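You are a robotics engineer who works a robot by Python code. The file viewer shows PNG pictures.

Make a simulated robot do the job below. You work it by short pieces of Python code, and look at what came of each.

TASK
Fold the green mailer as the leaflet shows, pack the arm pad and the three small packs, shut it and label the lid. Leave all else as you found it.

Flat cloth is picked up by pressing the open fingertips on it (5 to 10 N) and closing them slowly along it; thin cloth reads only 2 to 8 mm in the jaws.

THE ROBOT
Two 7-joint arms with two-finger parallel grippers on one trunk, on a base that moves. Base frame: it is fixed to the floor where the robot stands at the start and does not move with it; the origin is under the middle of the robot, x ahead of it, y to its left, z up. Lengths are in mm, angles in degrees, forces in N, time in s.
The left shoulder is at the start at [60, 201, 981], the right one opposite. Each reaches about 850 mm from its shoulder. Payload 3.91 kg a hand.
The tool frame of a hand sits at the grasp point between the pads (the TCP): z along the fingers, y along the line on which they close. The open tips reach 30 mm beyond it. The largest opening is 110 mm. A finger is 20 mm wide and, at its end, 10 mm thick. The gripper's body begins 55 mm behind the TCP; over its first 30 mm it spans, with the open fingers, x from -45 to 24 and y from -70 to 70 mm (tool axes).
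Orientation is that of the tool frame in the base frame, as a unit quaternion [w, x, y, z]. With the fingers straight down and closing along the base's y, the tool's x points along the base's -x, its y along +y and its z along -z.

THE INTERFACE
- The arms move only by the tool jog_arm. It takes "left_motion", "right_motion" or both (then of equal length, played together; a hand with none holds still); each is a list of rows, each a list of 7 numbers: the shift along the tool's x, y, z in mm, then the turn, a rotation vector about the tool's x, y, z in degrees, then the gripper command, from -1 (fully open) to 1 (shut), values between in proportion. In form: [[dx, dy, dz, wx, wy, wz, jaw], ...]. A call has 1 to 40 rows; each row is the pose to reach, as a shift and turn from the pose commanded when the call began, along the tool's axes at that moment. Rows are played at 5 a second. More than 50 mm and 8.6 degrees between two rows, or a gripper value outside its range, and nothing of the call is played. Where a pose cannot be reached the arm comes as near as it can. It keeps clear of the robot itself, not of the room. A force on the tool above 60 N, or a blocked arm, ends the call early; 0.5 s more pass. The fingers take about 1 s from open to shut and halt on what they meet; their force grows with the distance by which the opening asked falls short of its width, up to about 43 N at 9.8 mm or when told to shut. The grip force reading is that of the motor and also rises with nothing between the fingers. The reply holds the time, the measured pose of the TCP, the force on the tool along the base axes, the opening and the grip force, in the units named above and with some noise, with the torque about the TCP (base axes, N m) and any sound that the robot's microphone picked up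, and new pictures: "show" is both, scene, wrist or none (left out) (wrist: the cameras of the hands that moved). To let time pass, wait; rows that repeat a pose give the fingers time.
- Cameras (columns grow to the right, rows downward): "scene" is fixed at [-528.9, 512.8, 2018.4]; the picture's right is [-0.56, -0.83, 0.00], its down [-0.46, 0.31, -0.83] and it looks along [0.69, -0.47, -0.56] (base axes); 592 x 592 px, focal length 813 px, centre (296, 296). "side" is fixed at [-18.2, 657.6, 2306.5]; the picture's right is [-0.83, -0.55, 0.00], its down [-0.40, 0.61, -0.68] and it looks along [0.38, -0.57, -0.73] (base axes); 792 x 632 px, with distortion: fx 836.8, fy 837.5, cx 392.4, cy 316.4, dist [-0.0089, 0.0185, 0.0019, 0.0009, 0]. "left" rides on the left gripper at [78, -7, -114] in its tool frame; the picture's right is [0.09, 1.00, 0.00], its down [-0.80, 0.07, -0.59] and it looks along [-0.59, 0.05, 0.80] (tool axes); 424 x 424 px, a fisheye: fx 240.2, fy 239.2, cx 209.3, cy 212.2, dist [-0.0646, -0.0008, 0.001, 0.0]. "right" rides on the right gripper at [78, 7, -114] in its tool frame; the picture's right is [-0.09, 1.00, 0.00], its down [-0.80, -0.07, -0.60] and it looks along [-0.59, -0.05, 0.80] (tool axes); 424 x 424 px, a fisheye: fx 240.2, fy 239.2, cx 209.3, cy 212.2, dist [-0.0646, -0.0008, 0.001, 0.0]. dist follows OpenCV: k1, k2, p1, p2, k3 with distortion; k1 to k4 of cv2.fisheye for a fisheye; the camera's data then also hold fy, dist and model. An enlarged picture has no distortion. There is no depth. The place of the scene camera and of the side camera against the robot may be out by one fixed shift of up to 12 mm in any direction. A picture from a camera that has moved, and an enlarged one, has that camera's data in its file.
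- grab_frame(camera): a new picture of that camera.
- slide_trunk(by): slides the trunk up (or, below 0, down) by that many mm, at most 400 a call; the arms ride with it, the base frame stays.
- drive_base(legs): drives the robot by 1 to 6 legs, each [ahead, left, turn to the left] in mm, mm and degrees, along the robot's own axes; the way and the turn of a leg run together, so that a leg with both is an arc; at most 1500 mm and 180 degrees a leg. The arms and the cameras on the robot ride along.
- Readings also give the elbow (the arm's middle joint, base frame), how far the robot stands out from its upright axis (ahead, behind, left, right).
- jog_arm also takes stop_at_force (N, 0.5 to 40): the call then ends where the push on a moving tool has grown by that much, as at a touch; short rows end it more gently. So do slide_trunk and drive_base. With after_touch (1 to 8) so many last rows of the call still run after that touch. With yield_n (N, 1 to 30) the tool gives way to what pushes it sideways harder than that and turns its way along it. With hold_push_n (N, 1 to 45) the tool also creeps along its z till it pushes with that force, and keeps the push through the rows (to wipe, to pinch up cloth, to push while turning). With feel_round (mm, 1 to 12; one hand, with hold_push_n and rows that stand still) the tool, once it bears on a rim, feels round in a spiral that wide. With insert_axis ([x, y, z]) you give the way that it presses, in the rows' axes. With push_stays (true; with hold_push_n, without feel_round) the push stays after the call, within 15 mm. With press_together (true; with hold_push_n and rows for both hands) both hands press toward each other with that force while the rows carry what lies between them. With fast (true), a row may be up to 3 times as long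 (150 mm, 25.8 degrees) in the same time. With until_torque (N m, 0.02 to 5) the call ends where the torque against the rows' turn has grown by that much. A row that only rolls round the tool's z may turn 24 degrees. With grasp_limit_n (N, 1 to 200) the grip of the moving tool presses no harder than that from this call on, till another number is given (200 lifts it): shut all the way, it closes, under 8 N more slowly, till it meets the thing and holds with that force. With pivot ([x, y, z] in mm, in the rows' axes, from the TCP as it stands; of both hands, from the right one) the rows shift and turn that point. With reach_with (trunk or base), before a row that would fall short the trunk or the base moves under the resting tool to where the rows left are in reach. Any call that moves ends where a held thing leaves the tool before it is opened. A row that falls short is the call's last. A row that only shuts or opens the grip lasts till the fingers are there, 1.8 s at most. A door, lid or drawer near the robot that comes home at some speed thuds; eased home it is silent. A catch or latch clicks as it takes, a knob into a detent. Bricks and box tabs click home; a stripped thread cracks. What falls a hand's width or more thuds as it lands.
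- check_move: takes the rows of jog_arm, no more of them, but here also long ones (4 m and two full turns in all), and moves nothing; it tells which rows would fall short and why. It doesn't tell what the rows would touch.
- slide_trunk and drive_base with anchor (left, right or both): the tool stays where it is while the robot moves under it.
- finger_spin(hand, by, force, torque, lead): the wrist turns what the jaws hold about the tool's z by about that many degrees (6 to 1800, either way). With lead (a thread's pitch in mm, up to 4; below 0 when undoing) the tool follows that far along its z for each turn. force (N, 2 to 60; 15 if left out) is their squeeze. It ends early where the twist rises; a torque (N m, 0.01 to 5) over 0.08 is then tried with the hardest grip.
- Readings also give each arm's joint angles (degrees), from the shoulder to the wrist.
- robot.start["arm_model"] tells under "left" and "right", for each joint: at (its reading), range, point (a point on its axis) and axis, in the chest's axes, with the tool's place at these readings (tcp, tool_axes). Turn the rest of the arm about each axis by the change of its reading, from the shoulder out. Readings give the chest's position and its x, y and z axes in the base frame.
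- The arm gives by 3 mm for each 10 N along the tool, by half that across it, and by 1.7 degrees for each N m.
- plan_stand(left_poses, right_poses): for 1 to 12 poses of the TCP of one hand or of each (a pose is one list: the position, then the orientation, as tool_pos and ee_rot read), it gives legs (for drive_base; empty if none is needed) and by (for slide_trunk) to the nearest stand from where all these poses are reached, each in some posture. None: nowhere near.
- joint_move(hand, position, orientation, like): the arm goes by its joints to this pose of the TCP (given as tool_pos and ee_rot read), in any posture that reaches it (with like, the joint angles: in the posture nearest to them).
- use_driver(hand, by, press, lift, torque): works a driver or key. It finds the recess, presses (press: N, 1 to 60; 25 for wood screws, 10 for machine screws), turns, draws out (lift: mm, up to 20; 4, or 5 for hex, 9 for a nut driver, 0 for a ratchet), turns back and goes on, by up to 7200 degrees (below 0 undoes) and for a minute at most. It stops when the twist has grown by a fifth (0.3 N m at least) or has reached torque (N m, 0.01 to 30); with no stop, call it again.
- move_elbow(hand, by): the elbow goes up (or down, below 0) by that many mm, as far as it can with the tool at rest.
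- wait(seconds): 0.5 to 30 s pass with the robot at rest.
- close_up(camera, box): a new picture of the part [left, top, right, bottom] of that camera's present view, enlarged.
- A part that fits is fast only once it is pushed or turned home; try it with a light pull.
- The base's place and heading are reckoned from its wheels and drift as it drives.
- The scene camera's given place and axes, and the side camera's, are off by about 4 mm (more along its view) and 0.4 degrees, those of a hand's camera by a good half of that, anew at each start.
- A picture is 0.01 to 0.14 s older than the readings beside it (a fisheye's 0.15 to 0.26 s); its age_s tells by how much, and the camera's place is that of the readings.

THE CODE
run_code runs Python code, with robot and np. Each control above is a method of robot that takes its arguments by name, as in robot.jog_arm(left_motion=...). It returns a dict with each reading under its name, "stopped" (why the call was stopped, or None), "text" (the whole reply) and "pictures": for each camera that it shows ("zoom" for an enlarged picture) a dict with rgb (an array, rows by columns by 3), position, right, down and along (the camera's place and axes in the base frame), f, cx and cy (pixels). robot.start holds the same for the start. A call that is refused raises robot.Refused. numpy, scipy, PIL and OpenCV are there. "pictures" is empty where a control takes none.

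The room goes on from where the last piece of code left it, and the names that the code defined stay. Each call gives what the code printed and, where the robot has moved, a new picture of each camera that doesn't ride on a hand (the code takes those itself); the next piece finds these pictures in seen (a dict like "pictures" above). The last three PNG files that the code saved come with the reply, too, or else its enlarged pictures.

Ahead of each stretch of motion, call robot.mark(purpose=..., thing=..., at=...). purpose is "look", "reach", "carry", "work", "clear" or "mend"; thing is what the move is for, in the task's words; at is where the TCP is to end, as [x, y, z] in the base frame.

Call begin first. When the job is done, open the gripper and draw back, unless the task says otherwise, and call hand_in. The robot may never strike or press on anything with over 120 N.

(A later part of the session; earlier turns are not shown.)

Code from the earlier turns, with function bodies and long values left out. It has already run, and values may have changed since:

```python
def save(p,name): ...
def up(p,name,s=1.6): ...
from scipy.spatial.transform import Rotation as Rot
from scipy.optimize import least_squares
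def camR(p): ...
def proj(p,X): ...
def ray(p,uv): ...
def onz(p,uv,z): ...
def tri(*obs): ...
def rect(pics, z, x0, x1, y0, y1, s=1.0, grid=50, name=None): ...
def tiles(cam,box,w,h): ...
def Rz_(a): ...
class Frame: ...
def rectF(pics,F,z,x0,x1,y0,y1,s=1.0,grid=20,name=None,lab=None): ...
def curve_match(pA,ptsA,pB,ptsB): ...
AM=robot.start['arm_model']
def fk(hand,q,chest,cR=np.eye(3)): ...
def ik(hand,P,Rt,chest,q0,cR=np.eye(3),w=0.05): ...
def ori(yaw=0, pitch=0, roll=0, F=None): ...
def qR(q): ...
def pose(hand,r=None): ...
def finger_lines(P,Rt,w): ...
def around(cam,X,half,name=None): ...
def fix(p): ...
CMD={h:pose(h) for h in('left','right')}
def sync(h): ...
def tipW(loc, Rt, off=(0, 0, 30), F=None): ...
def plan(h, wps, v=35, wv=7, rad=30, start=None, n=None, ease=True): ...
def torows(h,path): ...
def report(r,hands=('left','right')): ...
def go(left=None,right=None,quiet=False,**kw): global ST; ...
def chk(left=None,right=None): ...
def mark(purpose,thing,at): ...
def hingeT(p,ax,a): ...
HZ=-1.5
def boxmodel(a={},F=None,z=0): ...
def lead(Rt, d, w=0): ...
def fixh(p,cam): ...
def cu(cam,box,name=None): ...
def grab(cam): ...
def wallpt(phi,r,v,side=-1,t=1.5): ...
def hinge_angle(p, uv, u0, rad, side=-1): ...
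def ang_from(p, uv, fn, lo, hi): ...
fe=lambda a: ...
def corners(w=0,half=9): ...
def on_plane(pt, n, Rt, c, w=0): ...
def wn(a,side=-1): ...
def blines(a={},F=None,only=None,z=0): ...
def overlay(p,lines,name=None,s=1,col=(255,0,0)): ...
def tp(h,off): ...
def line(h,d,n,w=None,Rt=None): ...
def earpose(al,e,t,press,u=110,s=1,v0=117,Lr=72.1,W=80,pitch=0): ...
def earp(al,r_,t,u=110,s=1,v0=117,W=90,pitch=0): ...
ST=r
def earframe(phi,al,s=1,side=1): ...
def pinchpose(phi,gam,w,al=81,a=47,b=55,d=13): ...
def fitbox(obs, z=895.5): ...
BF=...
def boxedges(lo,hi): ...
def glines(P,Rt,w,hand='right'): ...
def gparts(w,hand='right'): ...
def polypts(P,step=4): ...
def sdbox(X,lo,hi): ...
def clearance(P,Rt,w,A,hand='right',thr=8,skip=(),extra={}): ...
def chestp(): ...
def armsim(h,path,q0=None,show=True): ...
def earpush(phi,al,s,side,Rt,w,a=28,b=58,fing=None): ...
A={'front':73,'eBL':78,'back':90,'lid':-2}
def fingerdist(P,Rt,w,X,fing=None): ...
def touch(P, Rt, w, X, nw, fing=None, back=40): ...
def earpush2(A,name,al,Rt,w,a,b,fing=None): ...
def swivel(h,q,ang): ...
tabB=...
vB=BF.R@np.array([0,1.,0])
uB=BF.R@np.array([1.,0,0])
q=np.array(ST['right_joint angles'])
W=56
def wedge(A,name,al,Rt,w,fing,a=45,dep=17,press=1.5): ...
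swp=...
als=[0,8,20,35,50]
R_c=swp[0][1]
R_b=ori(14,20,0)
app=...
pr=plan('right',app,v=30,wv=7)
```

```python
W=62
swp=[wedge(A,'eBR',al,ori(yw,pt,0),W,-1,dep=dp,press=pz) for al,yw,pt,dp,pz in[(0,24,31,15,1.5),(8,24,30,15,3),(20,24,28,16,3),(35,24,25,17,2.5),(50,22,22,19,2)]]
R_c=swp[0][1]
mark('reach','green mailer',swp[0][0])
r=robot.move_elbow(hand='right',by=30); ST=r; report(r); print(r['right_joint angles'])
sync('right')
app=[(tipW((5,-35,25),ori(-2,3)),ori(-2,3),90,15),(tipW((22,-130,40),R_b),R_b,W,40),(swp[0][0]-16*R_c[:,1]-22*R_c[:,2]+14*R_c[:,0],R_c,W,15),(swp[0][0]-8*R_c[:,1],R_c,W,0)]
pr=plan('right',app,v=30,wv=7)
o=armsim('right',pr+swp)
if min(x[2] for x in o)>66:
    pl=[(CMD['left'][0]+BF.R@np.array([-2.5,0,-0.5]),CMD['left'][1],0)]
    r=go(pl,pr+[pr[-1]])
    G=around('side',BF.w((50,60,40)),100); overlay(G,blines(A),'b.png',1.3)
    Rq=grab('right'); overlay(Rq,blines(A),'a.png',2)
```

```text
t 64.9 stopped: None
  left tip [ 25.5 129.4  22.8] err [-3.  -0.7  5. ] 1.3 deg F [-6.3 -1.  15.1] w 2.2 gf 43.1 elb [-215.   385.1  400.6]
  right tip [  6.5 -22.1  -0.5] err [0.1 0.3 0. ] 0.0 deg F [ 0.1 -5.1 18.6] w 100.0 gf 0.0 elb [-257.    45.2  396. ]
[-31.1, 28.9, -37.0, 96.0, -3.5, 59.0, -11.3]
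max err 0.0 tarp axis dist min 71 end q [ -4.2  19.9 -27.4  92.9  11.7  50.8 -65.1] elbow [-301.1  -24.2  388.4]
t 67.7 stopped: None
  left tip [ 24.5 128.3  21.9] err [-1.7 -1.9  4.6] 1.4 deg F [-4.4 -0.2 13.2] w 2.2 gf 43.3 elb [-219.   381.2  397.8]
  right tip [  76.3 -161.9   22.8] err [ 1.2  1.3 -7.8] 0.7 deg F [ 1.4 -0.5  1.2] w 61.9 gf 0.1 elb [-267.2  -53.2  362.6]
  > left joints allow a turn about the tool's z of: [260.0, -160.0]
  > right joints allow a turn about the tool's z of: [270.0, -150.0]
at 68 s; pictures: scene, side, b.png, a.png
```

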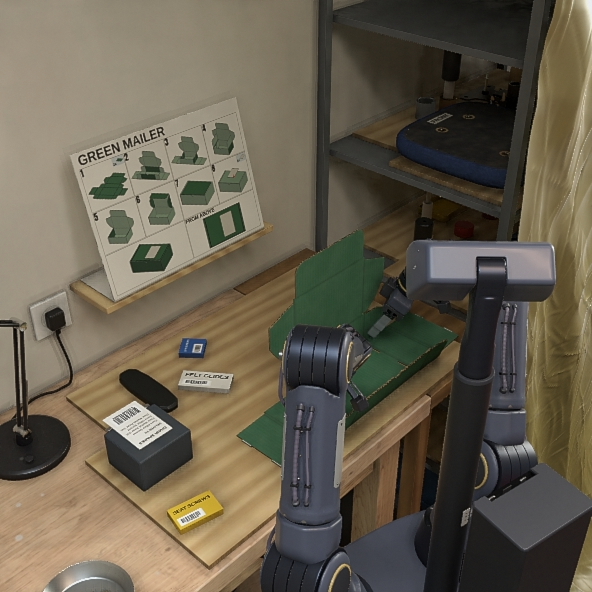

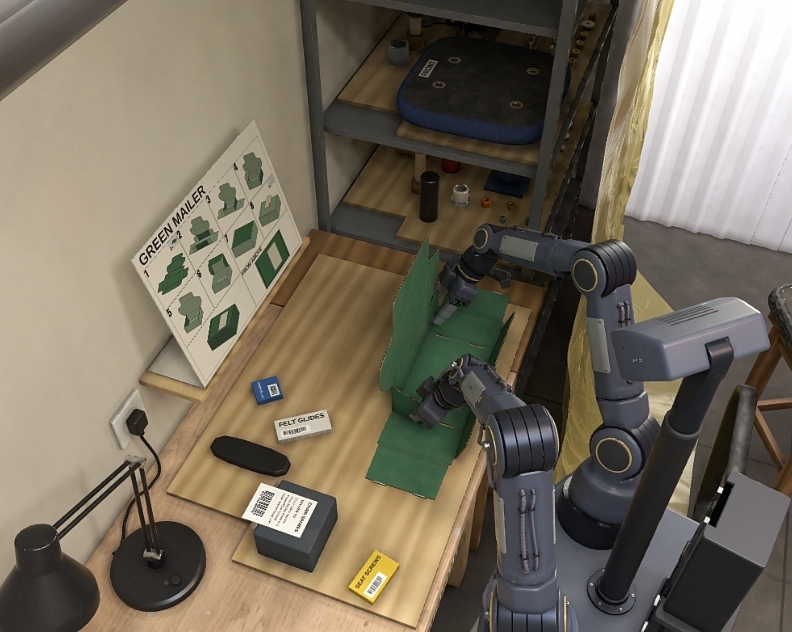

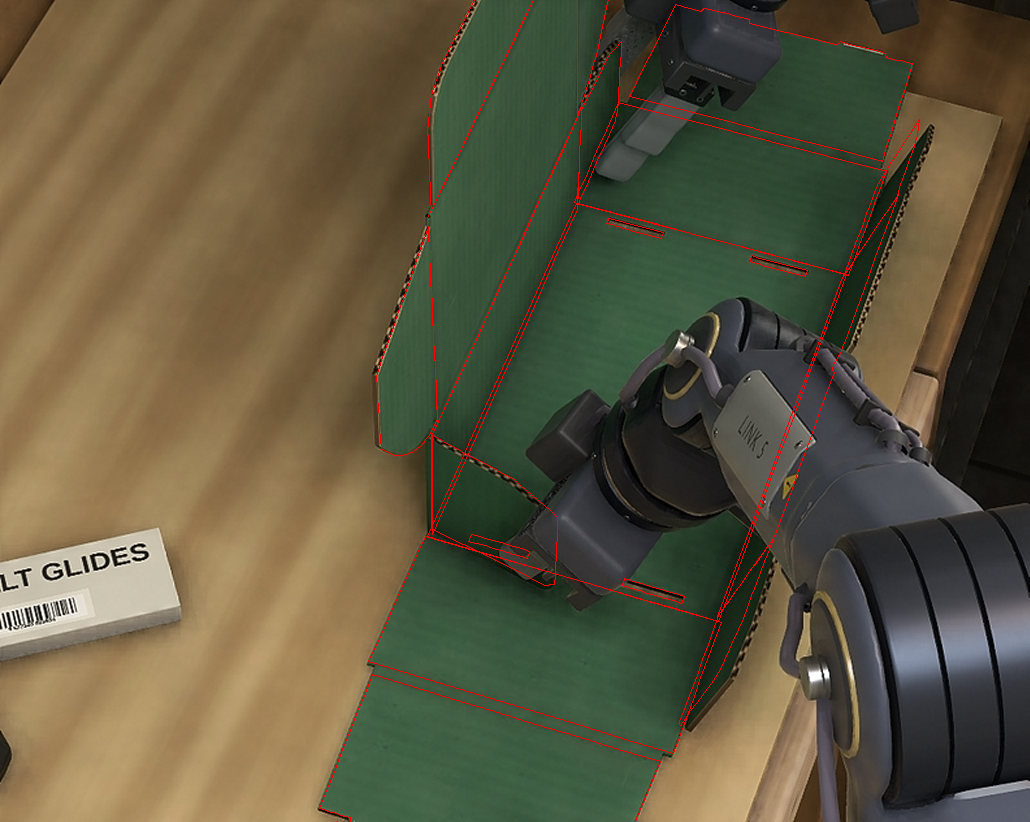

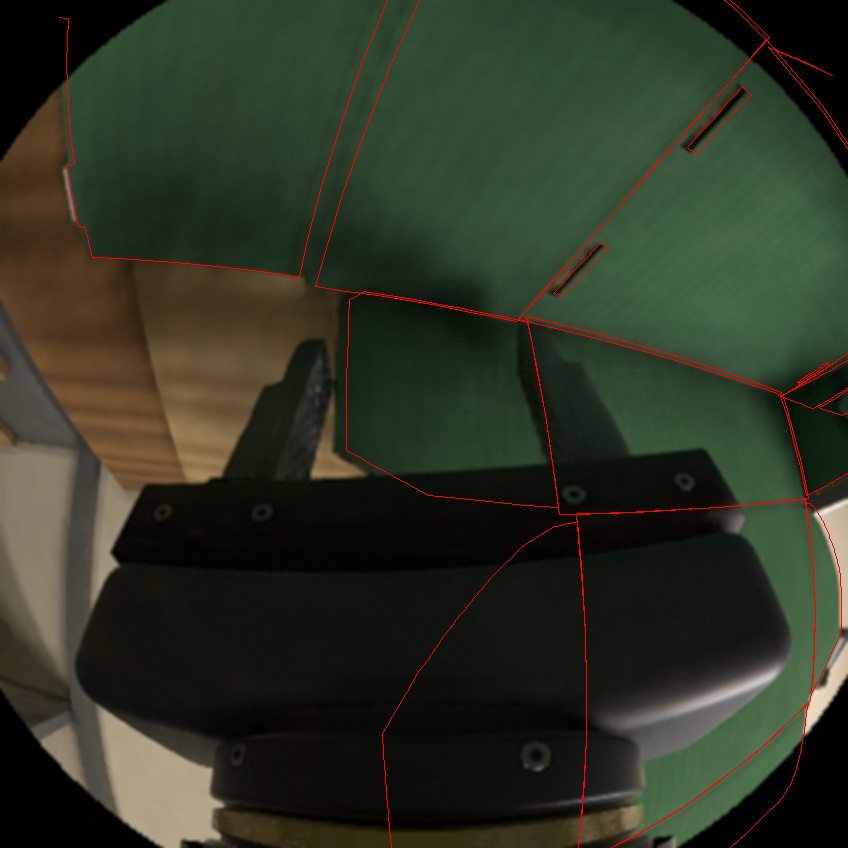

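```python
BF=Frame(BF.w((-0.3,-1.0,0)),BF.a); sync('right')
swp=[wedge(A,'eBR',al,ori(yw,pt,0),W,-1,dep=dp,press=pz,a=a) for al,yw,pt,dp,pz,a in[(3,24,31,16,1.5,39),(11,24,30,16,3,41),(22,24,28,16,3,43),(36,24,25,17,2.5,45),(51,22,22,19,2,45)]]
for al,yw,pt,a,b in[(68,18,22,30,60),(86,14,23,31,57),(104,11,25,33,55),(122,8,27,35,54),(139,5,29,36,54),(154,2,31,36,54),(164,0,33,37,54),(168,0,33,37,54)]:
    swp.append(earpush2(A,'eBR',al,ori(yw,pt,0),W,a,b,-1))
r=chk(right=swp)
if 'every row' in r['text']:
    mark('work','green mailer',swp[-1][0])
    r=go(right=swp+[swp[-1]]*3); print(np.round(BF.R.T@np.array(r['right_mean force']),2).tolist()); report(r,('left',))
    G=around('side',BF.w((50,20,40)),90); overlay(G,blines(dict(A,eBR=168)),'b.png',1.3)
    Rq=grab('right'); overlay(Rq,blines(dict(A,eBR=168)),'a.png',2)
```

```text
13 rows: every row is in reach
t 71.0 stopped: None
  right tip [ 53.9 -29.6  37.2] err [-1.1  0.9  1.6] 0.3 deg F [-2.1  0.3 -0.1] w 62.4 gf 0.1 elb [-330.7   10.3  407.5]
  > right joints allow a turn about the tool's z of: [240.0, -180.0]
[-0.76, 0.03, -0.23]
t 71.0 stopped: None
  left tip [ 24.2 129.5  22.4] err [-2.  -1.8  5.2] 1.0 deg F [-2.8  0.2 13.2] w 2.2 gf 42.9 elb [-216.1  384.9  398.5]
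  > right joints allow a turn about the tool's z of: [240.0, -180.0]
at 71 s; pictures: scene, side, b.png, a.png
```

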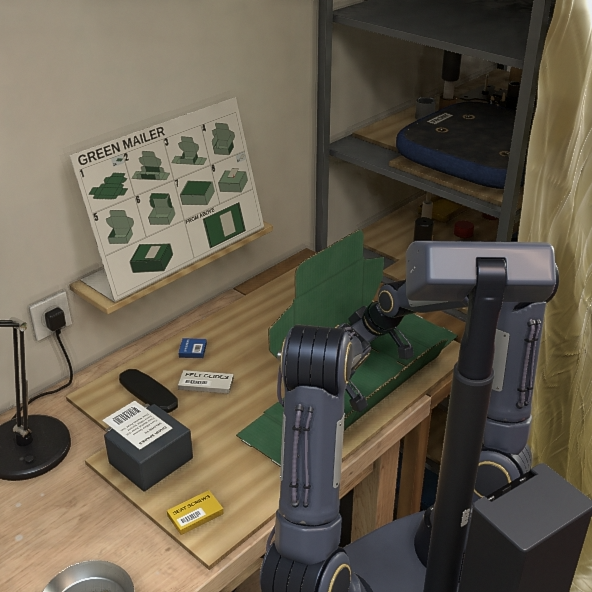

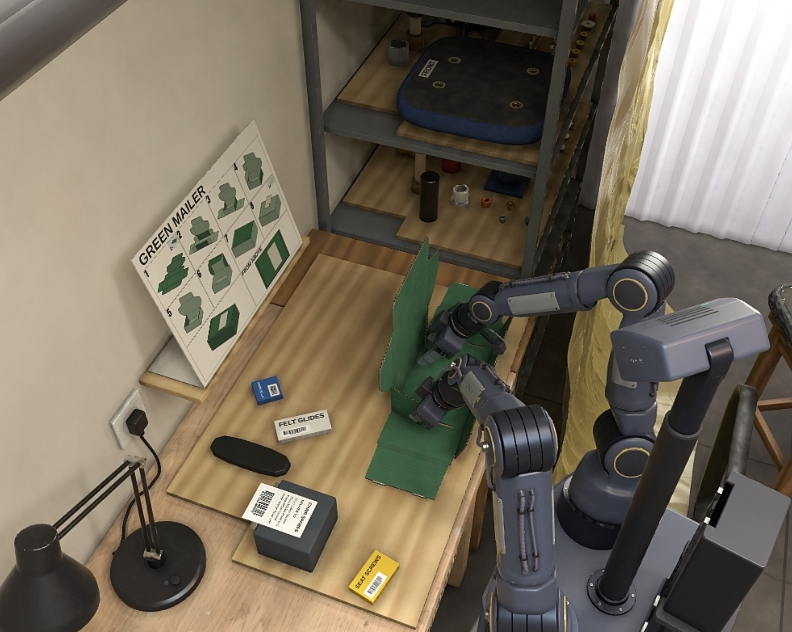

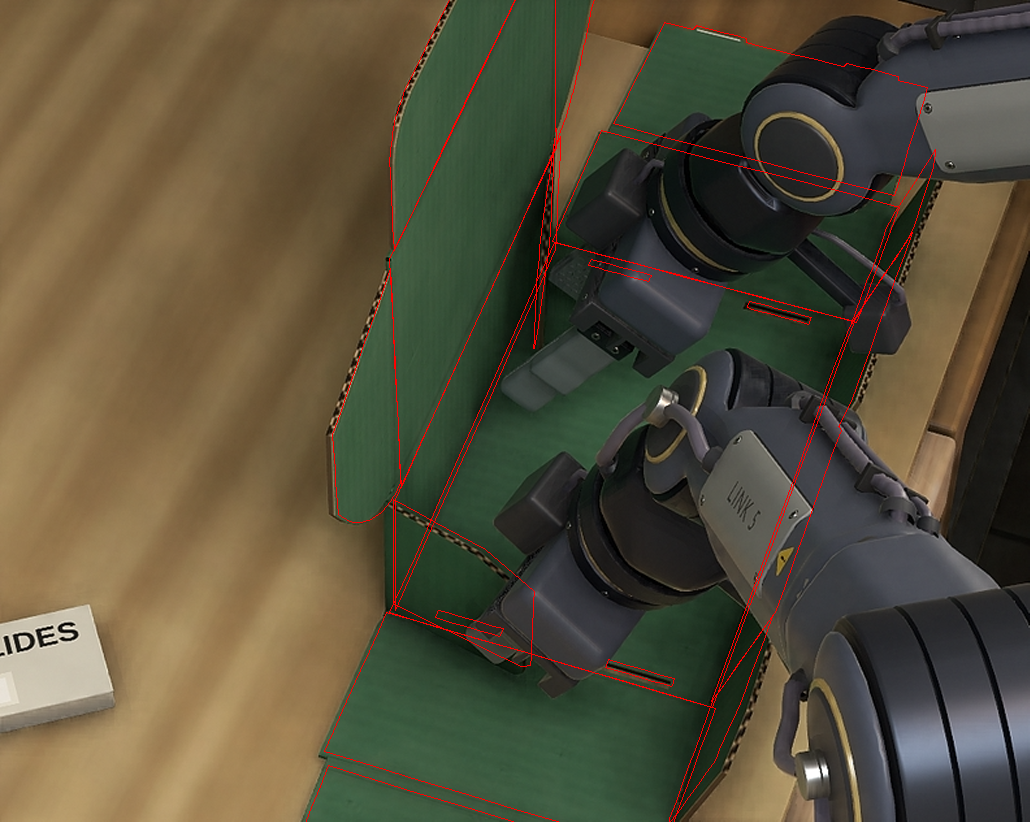

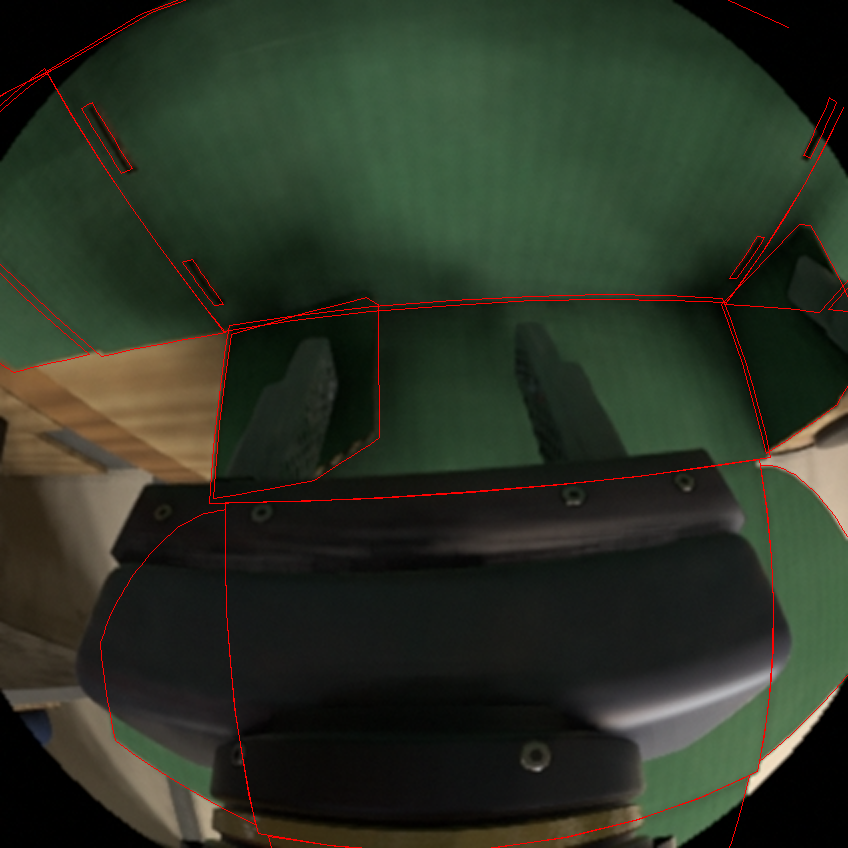

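```python
A={'front':71,'eBL':78,'back':90,'lid':-2,'eBR':90,'eFR':-3,'eFL':-3}
W=40
tabF=[(-3,-8,0,34,60,71),(12,-8,0,34,60,72),(30,-7,0,34,59,73),(52,-5,0,35,57,73),(75,-3,0,36,55,72),(98,0,0,36,54,71),(120,0,0,37,54,68),(142,0,0,37,54,66),(160,0,0,38,54,64),(171,0,0,38,54,61)]
swp=[earpush2(dict(A,front=ph),'eFR',al,ori(90,pt,ro),W,a,b,1) for al,pt,ro,a,b,ph in tabF]
for t,(P,Rt,w) in zip(tabF,swp): print(t[0],BF.l(P+Rt@[0,25,30]),clearance(P,Rt,w,dict(A,eFR=t[0],front=t[5]),thr=10))
R_c=swp[0][1]; uB=BF.R@np.array([1.,0,0]); zB=np.array([0,0,1.])
R_a=ori(8,24,0); R_b=ori(50,5,0)
app=[(tipW((25,-45,50),R_a),R_a,56,15),(tipW((0,-70,92),ori(25,15)),ori(25,15),50,25),(swp[0][0]-8*uB+62*zB,R_c,W,20),(swp[0][0]-6*uB+6*zB,R_c,W,0)]
pr=plan('right',app,v=30,wv=7.8)
for P,Rt,w in pr: print(BF.l(P+30*Rt[:,2]),round(w),clearance(P,Rt,w,A,thr=10))
o=armsim('right',pr+swp); print([round(x[2]) for x in o])
r=chk(right=pr+swp)
```

```text
-3 [-109.6 -175.9   23. ] ['eFR:fin+ 0,tip+ 7']
12 [ -96.3 -180.5   27.8] ['eFR:fin+ 0,tip+ 8']
30 [ -77.5 -179.9   33.7] ['eFR:fin+ 0,tip+ 7']
52 [ -56.1 -168.9   41.3] ['eFR:fin+ 0,tip+ 4']
75 [ -41.  -147.2   47.8] ['eFR:fin+ 0,tip+ 2']
98 [ -35.9 -121.2   50.5] ['eFR:tip+ 0,fin+ 1', 'eBR:tip- -6,fin- 0']
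120 [ -41.2 -100.4   52.6] ['eFR:tip+ 0,fin+ 2', 'eBR:tip- 5,fin- 7']
142 [-53.2 -81.1  49.3] ['eFR:tip+ 0,fin+ 4']
160 [-68.9 -69.3  44.4] ['eFR:tip+ 1,fin+ 5']
171 [-81.3 -64.8  39.2] ['front:tip+ 10', 'eFR:tip+ 1,fin+ 6']
[ 45.5 -34.9  40. ] 60 []
[ 27.6 -44.3  50.2] 56 []
[ 16.  -54.   65.3] 54 []
[  5.6 -64.3  80.7] 51 []
[ -5.3 -75.5  88.5] 50 []
[-14.9 -85.9  90.5] 48 []
[-25.5 -97.4  89.7] 47 []
[ -35.9 -109.    88.8] 46 []
[ -46.4 -120.8   88. ] 45 []
[ -56.7 -132.6   87.3] 44 []
[ -66.8 -144.6   86.6] 43 []
[ -76.9 -156.6   85.9] 42 []
[ -85.7 -167.5   83.8] 41 []
[ -91.6 -175.3   72.2] 40 ['eFR:tip+ 7']
[ -91.1 -175.9   43.7] 40 ['eFR:fin+ 7,tip+ 7']
[ -90.6 -175.9   29. ] 40 ['eFR:fin+ 6']
max err 0.0 tarp axis dist min 82 end q [ -18.7   13.6  -24.5  101.   -15.8   65.6 -102.5] elbow [-333.8   -3.4  402.9]
[153, 142, 132, 124, 118, 113, 108, 104, 100, 96, 92, 88, 84, 82, 85, 87, 90, 93, 98, 107, 117, 123, 130, 134, 136, 135]
26 rows: every row is in reach
at 71 s; pictures: scene, side
```

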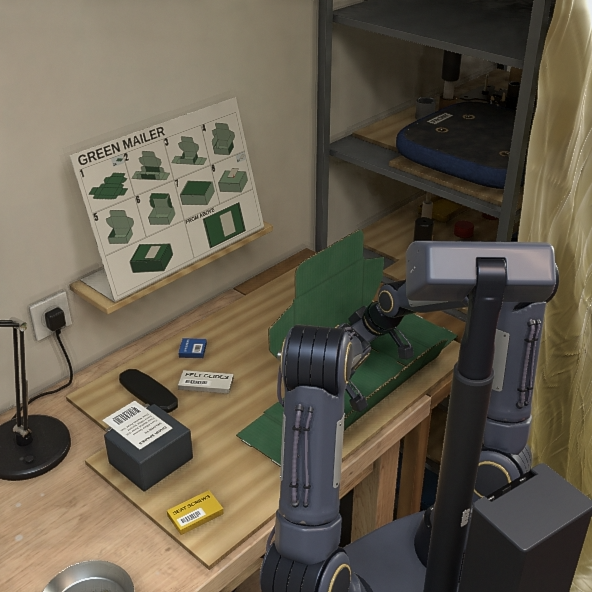

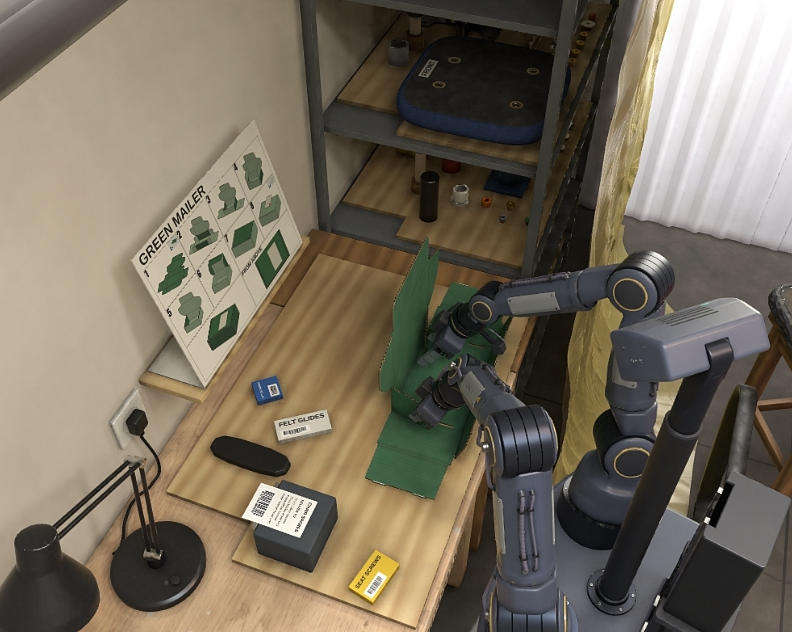

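```python
W=0
swp=[earpush2(dict(A,front=ph),'eFR',al,ori(90,pt,ro),W,a,b,None) for al,pt,ro,a,b,ph in tabF]
for t,(P,Rt,w) in zip(tabF,swp): print(t[0],BF.l(P+Rt@[0,0,30]),clearance(P,Rt,w,dict(A,eFR=t[0],front=t[5]),thr=10))
app=[(tipW((25,-45,50),R_a),R_a,56,15),(tipW((0,-70,92),ori(25,15)),ori(25,15),40,25),(swp[0][0]-8*uB+64*zB,R_c,W,15),(swp[0][0]-7*uB+6*zB,R_c,W,0)]
pr=plan('right',app,v=30,wv=7.8)
bad=[clearance(P,Rt,w,A,thr=3) for P,Rt,w in pr]; print(bad)
o=armsim('right',pr+swp)
r=chk(right=pr+swp)
if 'every row' in r['text'] and min(x[2] for x in o)>70:
    mark('reach','green mailer',pr[-1][0])
    r=go(right=pr)
    G=around('side',BF.w((0,-60,40)),80); overlay(G,blines(A),'b.png',1.3)
    Rq=grab('right'); overlay(Rq,blines(A),'a.png',2)
```

```text
-3 [-119.  -175.3   19.7] ['eFR:fin- 0']
12 [-105.3 -182.5   24.8] ['eFR:fin- 0']
30 [ -83.9 -183.7   31.7] ['eFR:fin- 0']
52 [ -59.3 -173.1   40.3] ['eFR:fin- 0,tip- 7,fin+ 8']
75 [ -41.4 -148.8   47.7] ['eFR:fin- 0,tip- 2,fin+ 3']
98 [ -35.8 -122.    50.5] ['eFR:tip+ 0,fin+ 1,tip- 1']
120 [ -40.1 -102.4   53. ] ['eFR:tip+ 0,fin+ 2,tip- 5']
142 [-50.4 -83.5  50.6] ['eFR:tip+ 1,fin+ 4,tip- 8']
160 [-65.3 -70.7  46.1] ['eFR:tip+ 0,fin+ 5,tip- 8']
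171 [-77.3 -65.5  41.4] ['front:tip+ 10', 'eFR:tip+ 0,fin+ 7,tip- 9']
[[], [], [], [], [], [], [], [], [], [], [], [], [], [], [], []]
max err 0.0 tarp axis dist min 68 end q [ -20.2   10.   -26.1  104.4  -17.1   65.6 -102.3] elbow [-354.9   -4.7  405.2]
26 rows: every row is in reach
at 71 s; pictures: scene, side
```

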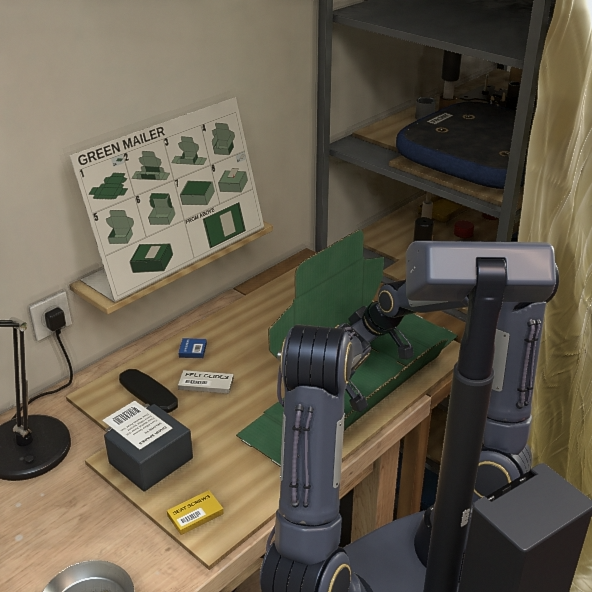

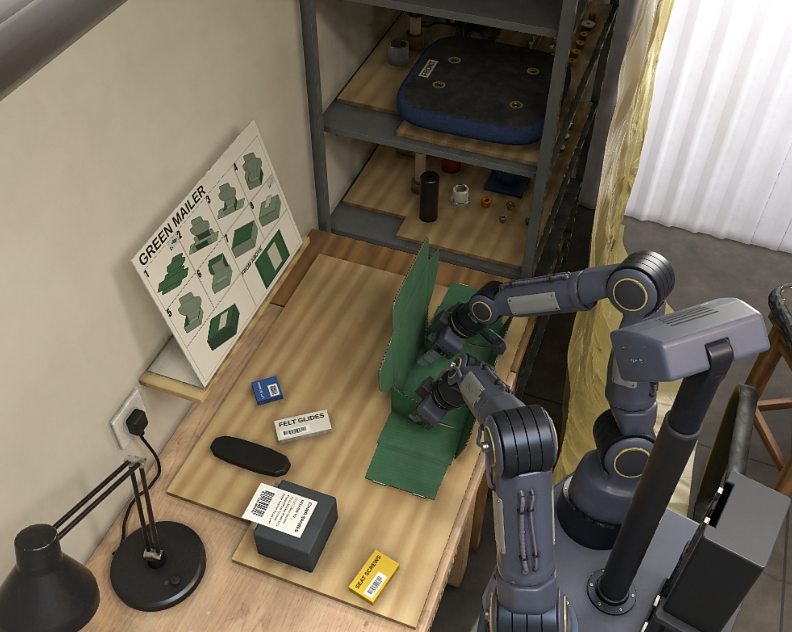

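```python
tabF=[(-3,-16,0,46,52,71),(12,-16,0,45,53,72),(30,-14,0,42,54,73),(52,-10,0,39,55,73),(75,-5,0,37,55,72),(98,0,0,36,54,71),(120,0,0,37,54,68),(142,0,0,37,54,66),(160,0,0,38,54,64),(171,0,0,38,54,61)]
swp=[earpush2(dict(A,front=ph),'eFR',al,ori(90,pt,ro),W,a,b,None) for al,pt,ro,a,b,ph in tabF]
R_c=swp[0][1]
app=[(tipW((25,-45,50),R_a),R_a,56,15),(tipW((0,-70,92),ori(25,15)),ori(25,15),40,25),(swp[0][0]-6*uB+56*zB,R_c,W,12),(swp[0][0]-6*uB+4*zB,R_c,W,0)]
pr=plan('right',app,v=30,wv=7.8)
print([clearance(P,Rt,w,A,thr=4) for P,Rt,w in pr])
print([clearance(P,Rt,w,dict(A,eFR=t[0],front=t[5]),thr=6,skip=('eFR',)) for t,(P,Rt,w) in zip(tabF,swp)])
o=armsim('right',pr+swp)
r=chk(right=pr+swp)
if 'every row' in r['text'] and min(x[2] for x in o)>70:
    mark('reach','green mailer',pr[-1][0])
    r=go(right=pr)
    G=around('side',BF.w((0,-60,40)),80); overlay(G,blines(A),'b.png',1.3)
    Rq=grab('right'); overlay(Rq,blines(A),'a.png',2)
```

```text
[[], [], [], [], [], [], [], [], [], [], [], [], [], [], [], []]
[[], [], [], [], [], [], [], [], [], []]
max err 0.0 tarp axis dist min 93 end q [ -18.7    9.9  -24.5  104.4  -17.4   65.7 -102. ] elbow [-355.4   -6.2  404.7]
26 rows: every row is in reach
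t 74.7 stopped: None
  right tip [-126.5 -166.6   35.9] err [-1.4  1.  -0.6] 0.2 deg F [ 0.4 -1.5 -1.1] w 0.2 gf 29.9 elb [-390.2  -11.8  404.8]
  > right joints allow a turn about the tool's z of: [270.0, -70.0]
at 75 s; pictures: scene, side, b.png, a.png
```

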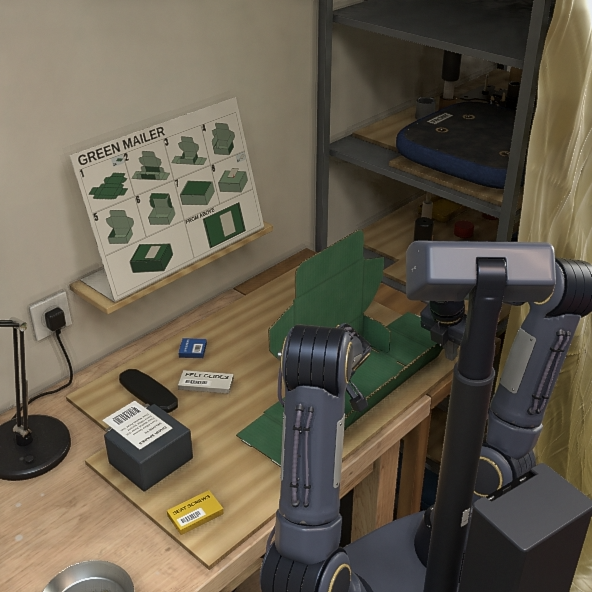

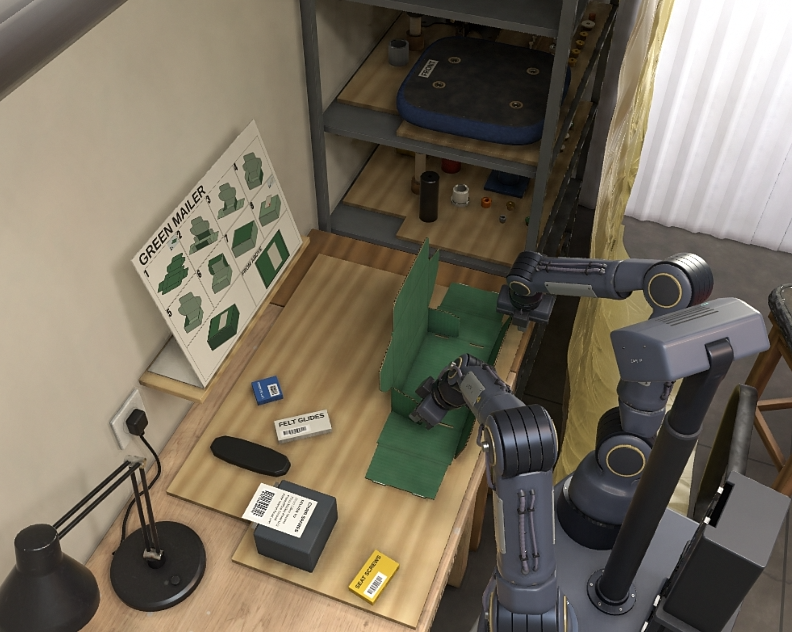

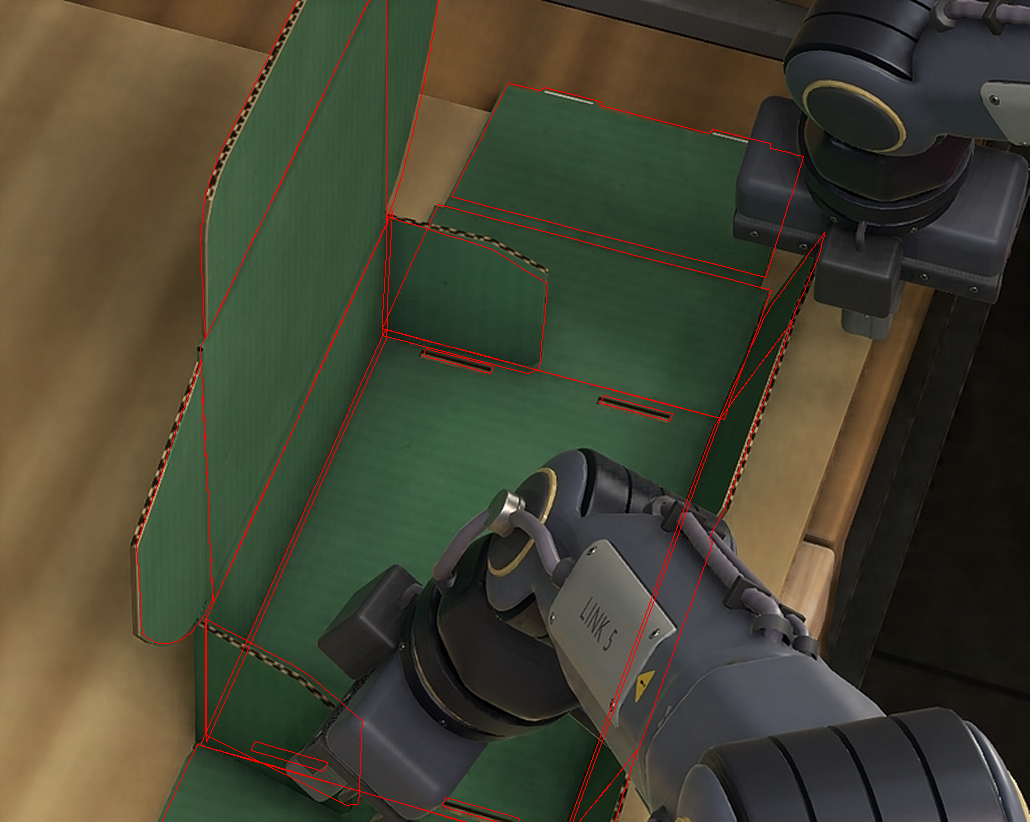

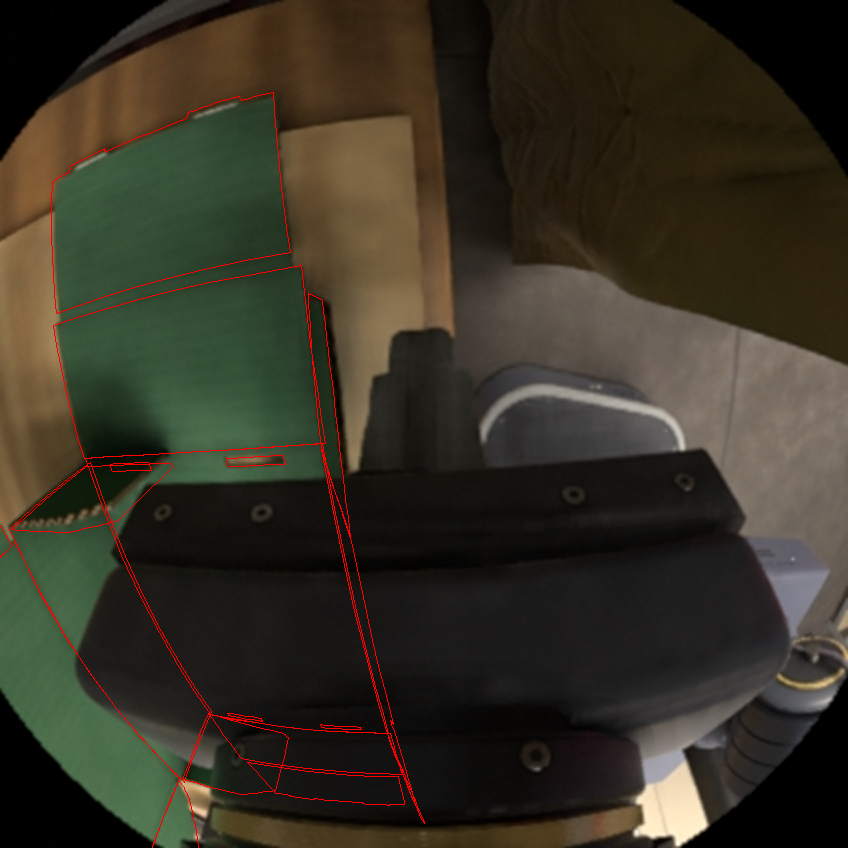

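```python
A['eBR']=86.5
mark('work','green mailer',swp[-1][0])
r=go(right=swp+[swp[-1]]*3); print(np.round(BF.R.T@np.array(r['right_mean force']),2).tolist()); report(r,('left',))
A2=dict(A,front=62,eFR=170)
G=around('side',BF.w((-30,-40,40)),70); overlay(G,blines(A2),'b.png',1.3)
Rq=grab('right'); overlay(Rq,blines(A2),'a.png',2)
```

```text
t 77.3 stopped: None
  right tip [-78.4 -67.6  44.4] err [-1.4 -2.   3. ] 0.9 deg F [-2.4 -8.3 13.2] w 0.2 gf 29.7 elb [-362.1   -5.1  404.2]
  > right joints allow a turn about the tool's z of: [320.0, -70.0]
[-2.35, -8.18, 12.52]
t 77.3 stopped: None
  left tip [ 25.5 131.2  20.5] err [-0.9 -0.3  3.3] 1.0 deg F [ 0.4  0.8 10.6] w 2.2 gf 43.1 elb [-216.   384.1  397.5]
  > right joints allow a turn about the tool's z of: [320.0, -70.0]
at 77 s; pictures: scene, side, b.png, a.png
```

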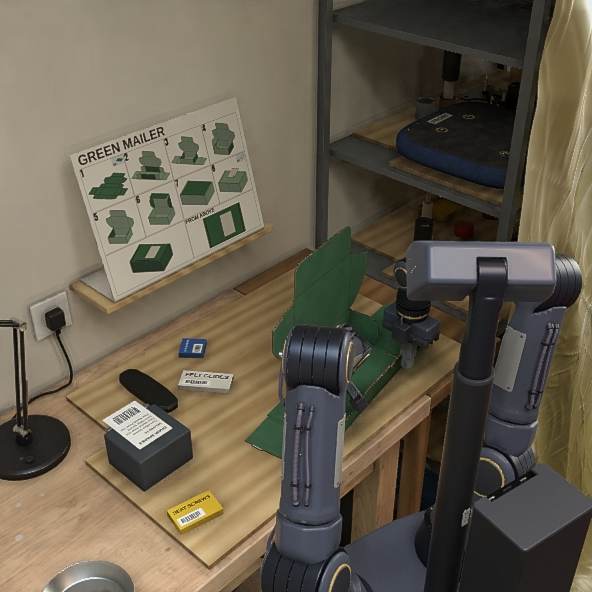

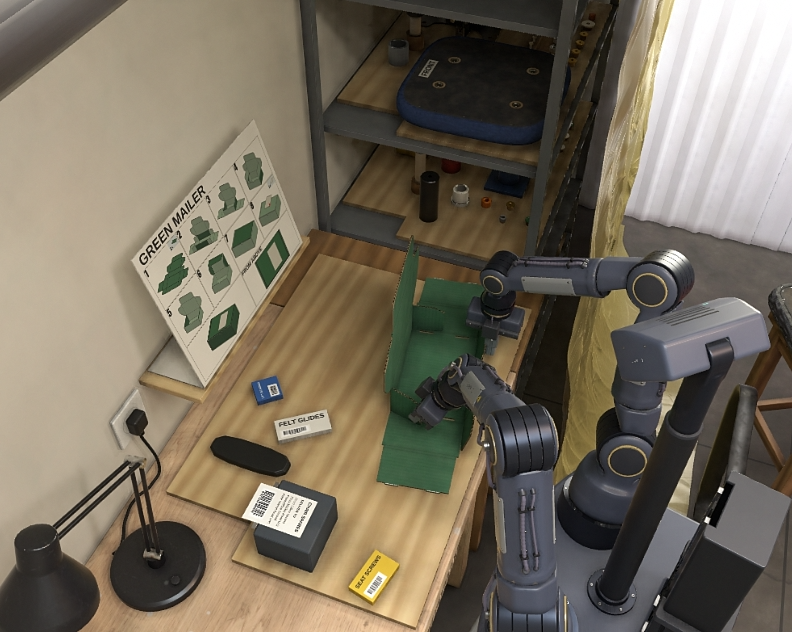

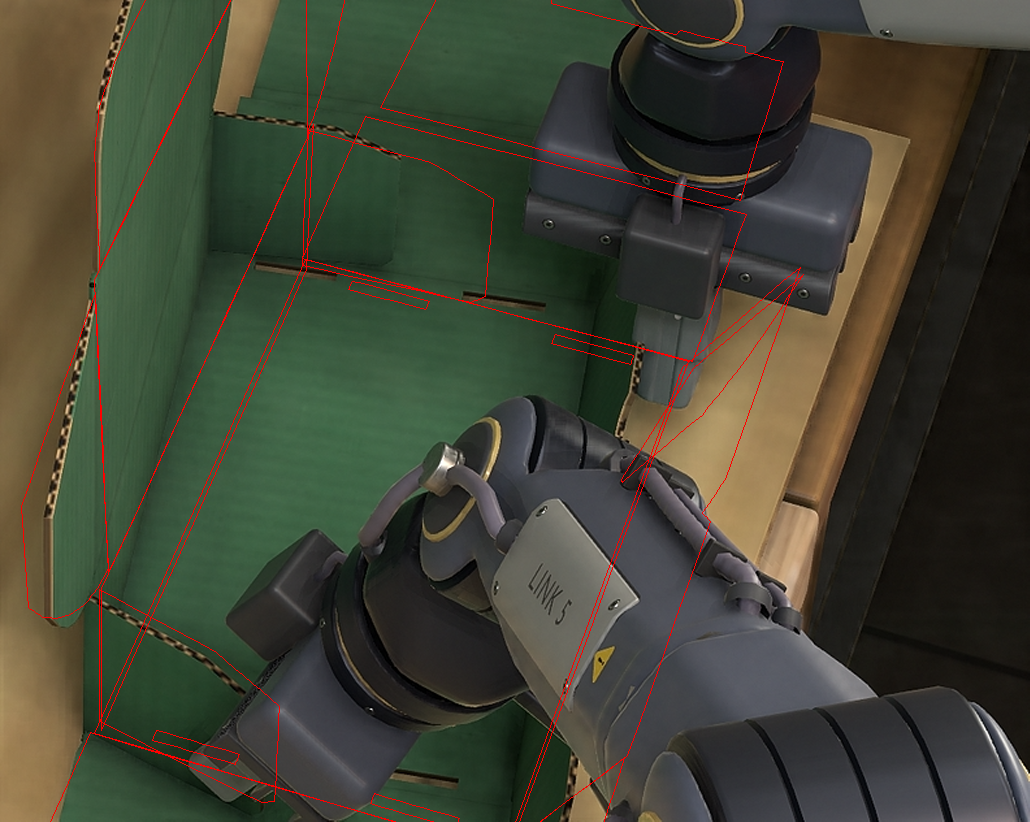

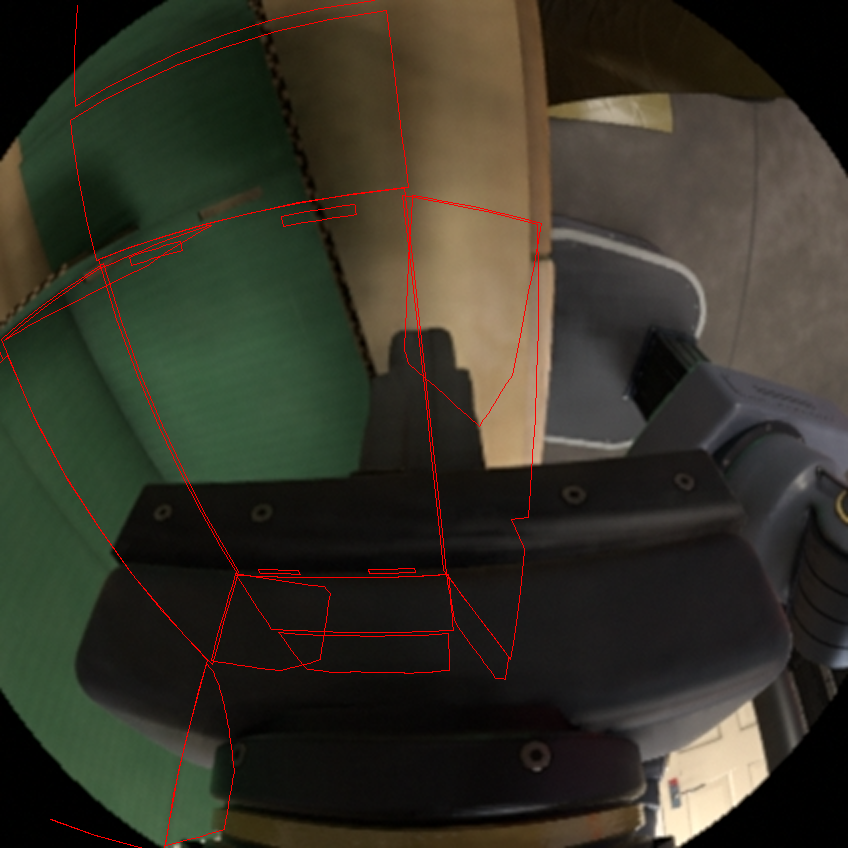

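```python
BFold=BF
BF=fitbox([(G,(255,268),1.3,(56,-113.5,0)),(G,(336,276),1.3,(25,-113.5,0)),(G,(463,295),1.3,(-25,-113.5,0)),(G,(545,306),1.3,(-56,-113.5,0)),(G,(457,783),1.3,(-56,113.5,0))])
A2=dict(A,front=85,eFR=0,eBL=72)
G2=around('side',BF.w((-76,-60,40)),45); overlay(G2,blines(A2),'b.png',1.3)
G3=around('scene',BF.w((-76,-60,40)),45); overlay(G3,blines(A2),'c.png',1.5)
overlay(Rq,blines(A2),'a.png',2); report(ST)
```

```text
fit [530.37, -353.7, 22.2] res [ 0.2 -1.  -0.4  0.3  0.3  0.3 -0.4  0.6  0.3 -0.2] shift [21.3 -7.1  0. ]
t 77.3 stopped: None
  left tip [ 24.8 136.1  20.5] err [-0.9 -0.2  3.3] 1.0 deg F [ 0.5  0.8 10.6] w 2.2 gf 43.1 elb [-176.2  422.2  397.5]
  right tip [-107.6  -45.    44.4] err [-1.7 -1.7  3. ] 0.9 deg F [-3.6 -7.8 13.2] w 0.2 gf 29.7 elb [-378.8   59.2  404.2]
  > right joints allow a turn about the tool's z of: [320.0, -70.0]
at 77 s; pictures: b.png, c.png, a.png
```

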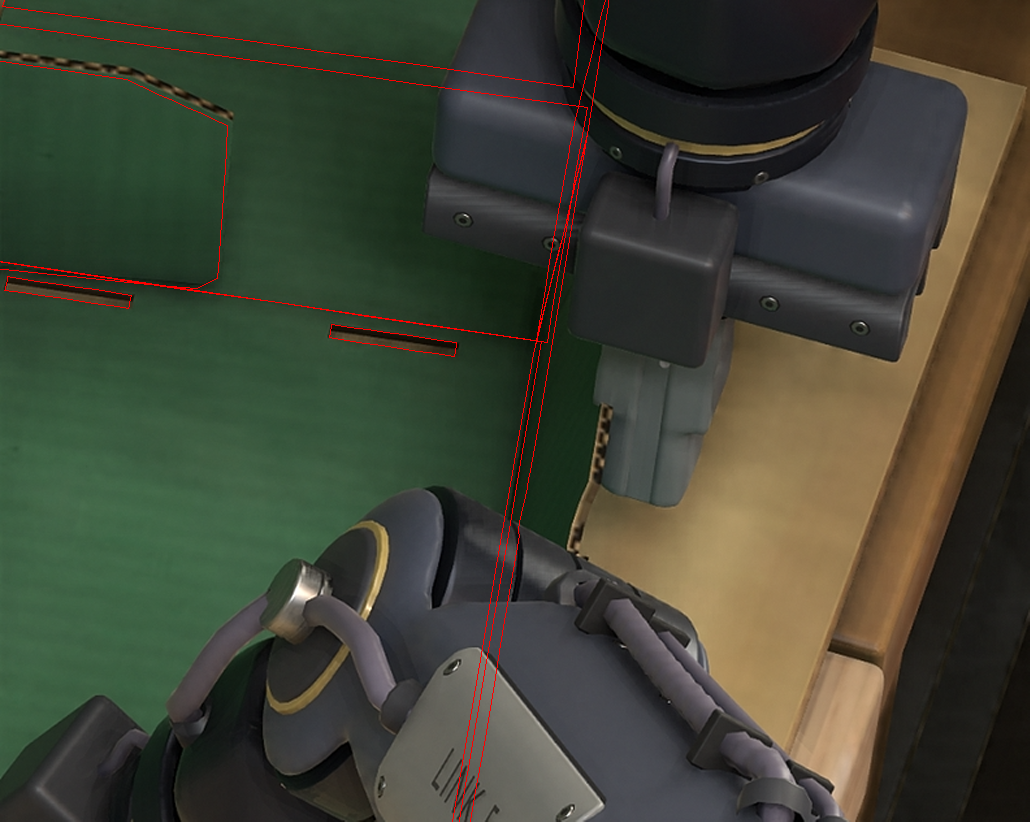

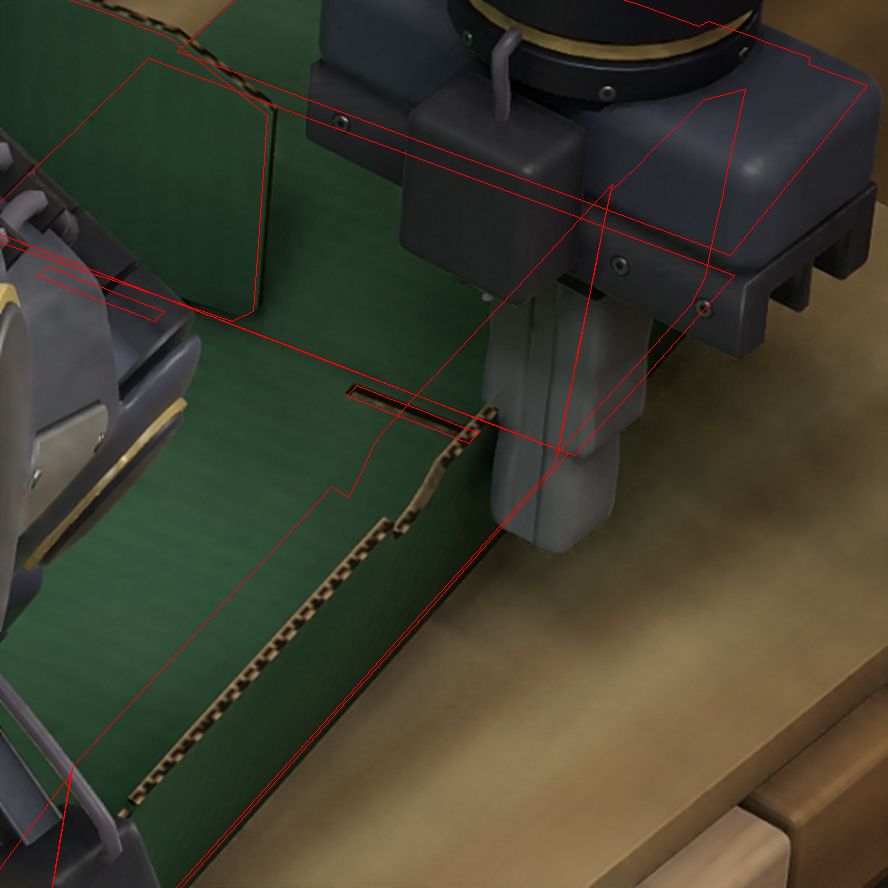

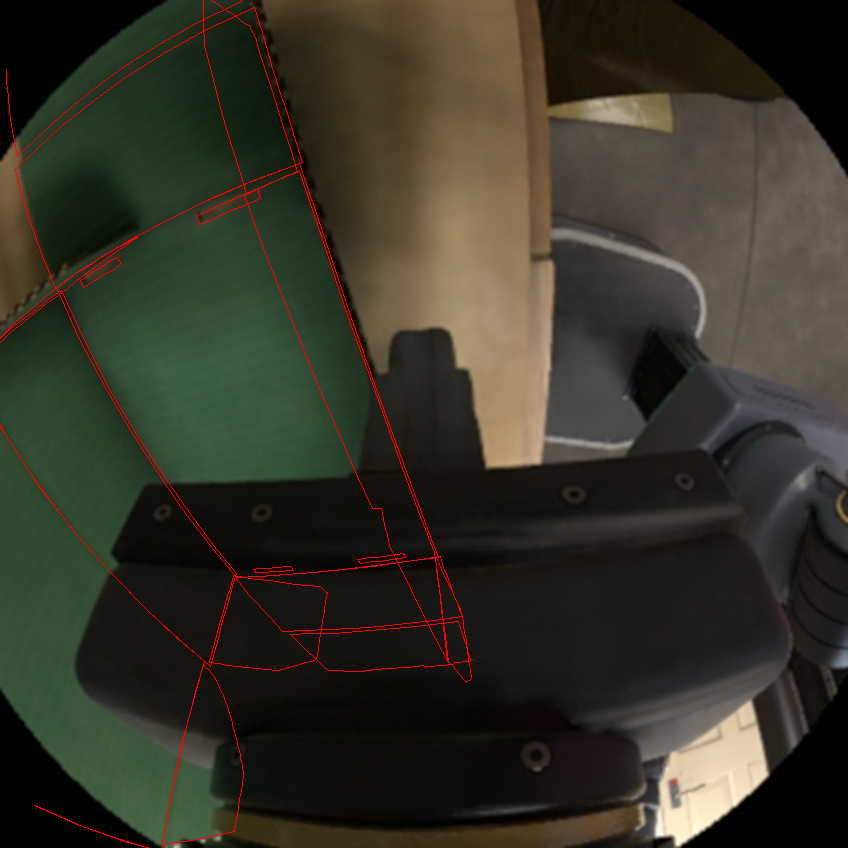

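```python
A={'front':72,'eBL':72,'back':90,'lid':-2,'eBR':86.5,'eFR':-2,'eFL':-3}
uB=BF.R[:,0]; vB=BF.R[:,1]
def cornerpose(phi,al,Rt,press,dep=15,a=62):
    o,rho,e,nu=earframe(phi,al,-1,-1)
    return (tipW(o+a*rho+(72-press)*e+1.4*nu,Rt,(-10,0,30-dep)),Rt,0)
Rw=ori(55,-12,0)
p0=cornerpose(72,-2,Rw,-7)
Pc,Rc=CMD['right']
app=[(Pc+7*zB-3*uB,Rc,0,4),(Pc+10*zB-22*uB-15*vB,Rc,0,15),(p0[0]-22*uB+14*vB+3*zB,Rw,0,12),(p0[0]-8*uB-6*vB,Rw,0,6),p0]
pr=plan('right',app,v=24,wv=7)
print([clearance(P,Rt,w,A,thr=4) for P,Rt,w in pr])
o=armsim('right',pr)
pl=[(CMD['left'][0]+BF.R@np.array([-1.2,0,-6])*f,CMD['left'][1],0) for f in(0,0,0.4,0.8,1)]
r=chk(pl,pr)
if 'every row' in r['text'] and min(x[2] for x in o)>70:
    mark('mend','green mailer',pr[-1][0])
    r=go(pl,pr)
    G=around('side',BF.w((-20,-60,40)),80); overlay(G,blines(A),'b.png',1.3)
    Rq=grab('right'); overlay(Rq,blines(A),'a.png',2)
```

```text
[['front:fin- -6,tip- -1'], [], [], [], [], [], [], [], [], []]
max err 0.0 tarp axis dist min 92 end q [ -7.7  24.3 -33.2  81.9 -18.6  68.5 -93.4] elbow [-293.    33.   381.5]
10 rows: every row is in reach
t 79.7 stopped: None
  left tip [ 24.  136.4  18.3] err [-0.6  0.1  7. ] 1.1 deg F [ 2.2  4.3 23.2] w 2.2 gf 42.9 elb [-174.   419.1  397.5]
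  right tip [-107.9 -203.6   45.1] err [-1.1  3.1  1.5] 0.5 deg F [ 0.9 -0.4  0.7] w 0.2 gf 29.4 elb [-296.4   35.9  387.2]
  > left joints allow a turn about the tool's z of: [260.0, -160.0]
  > right joints allow a turn about the tool's z of: [280.0, -90.0]
at 80 s; pictures: scene, side, b.png, a.png
```

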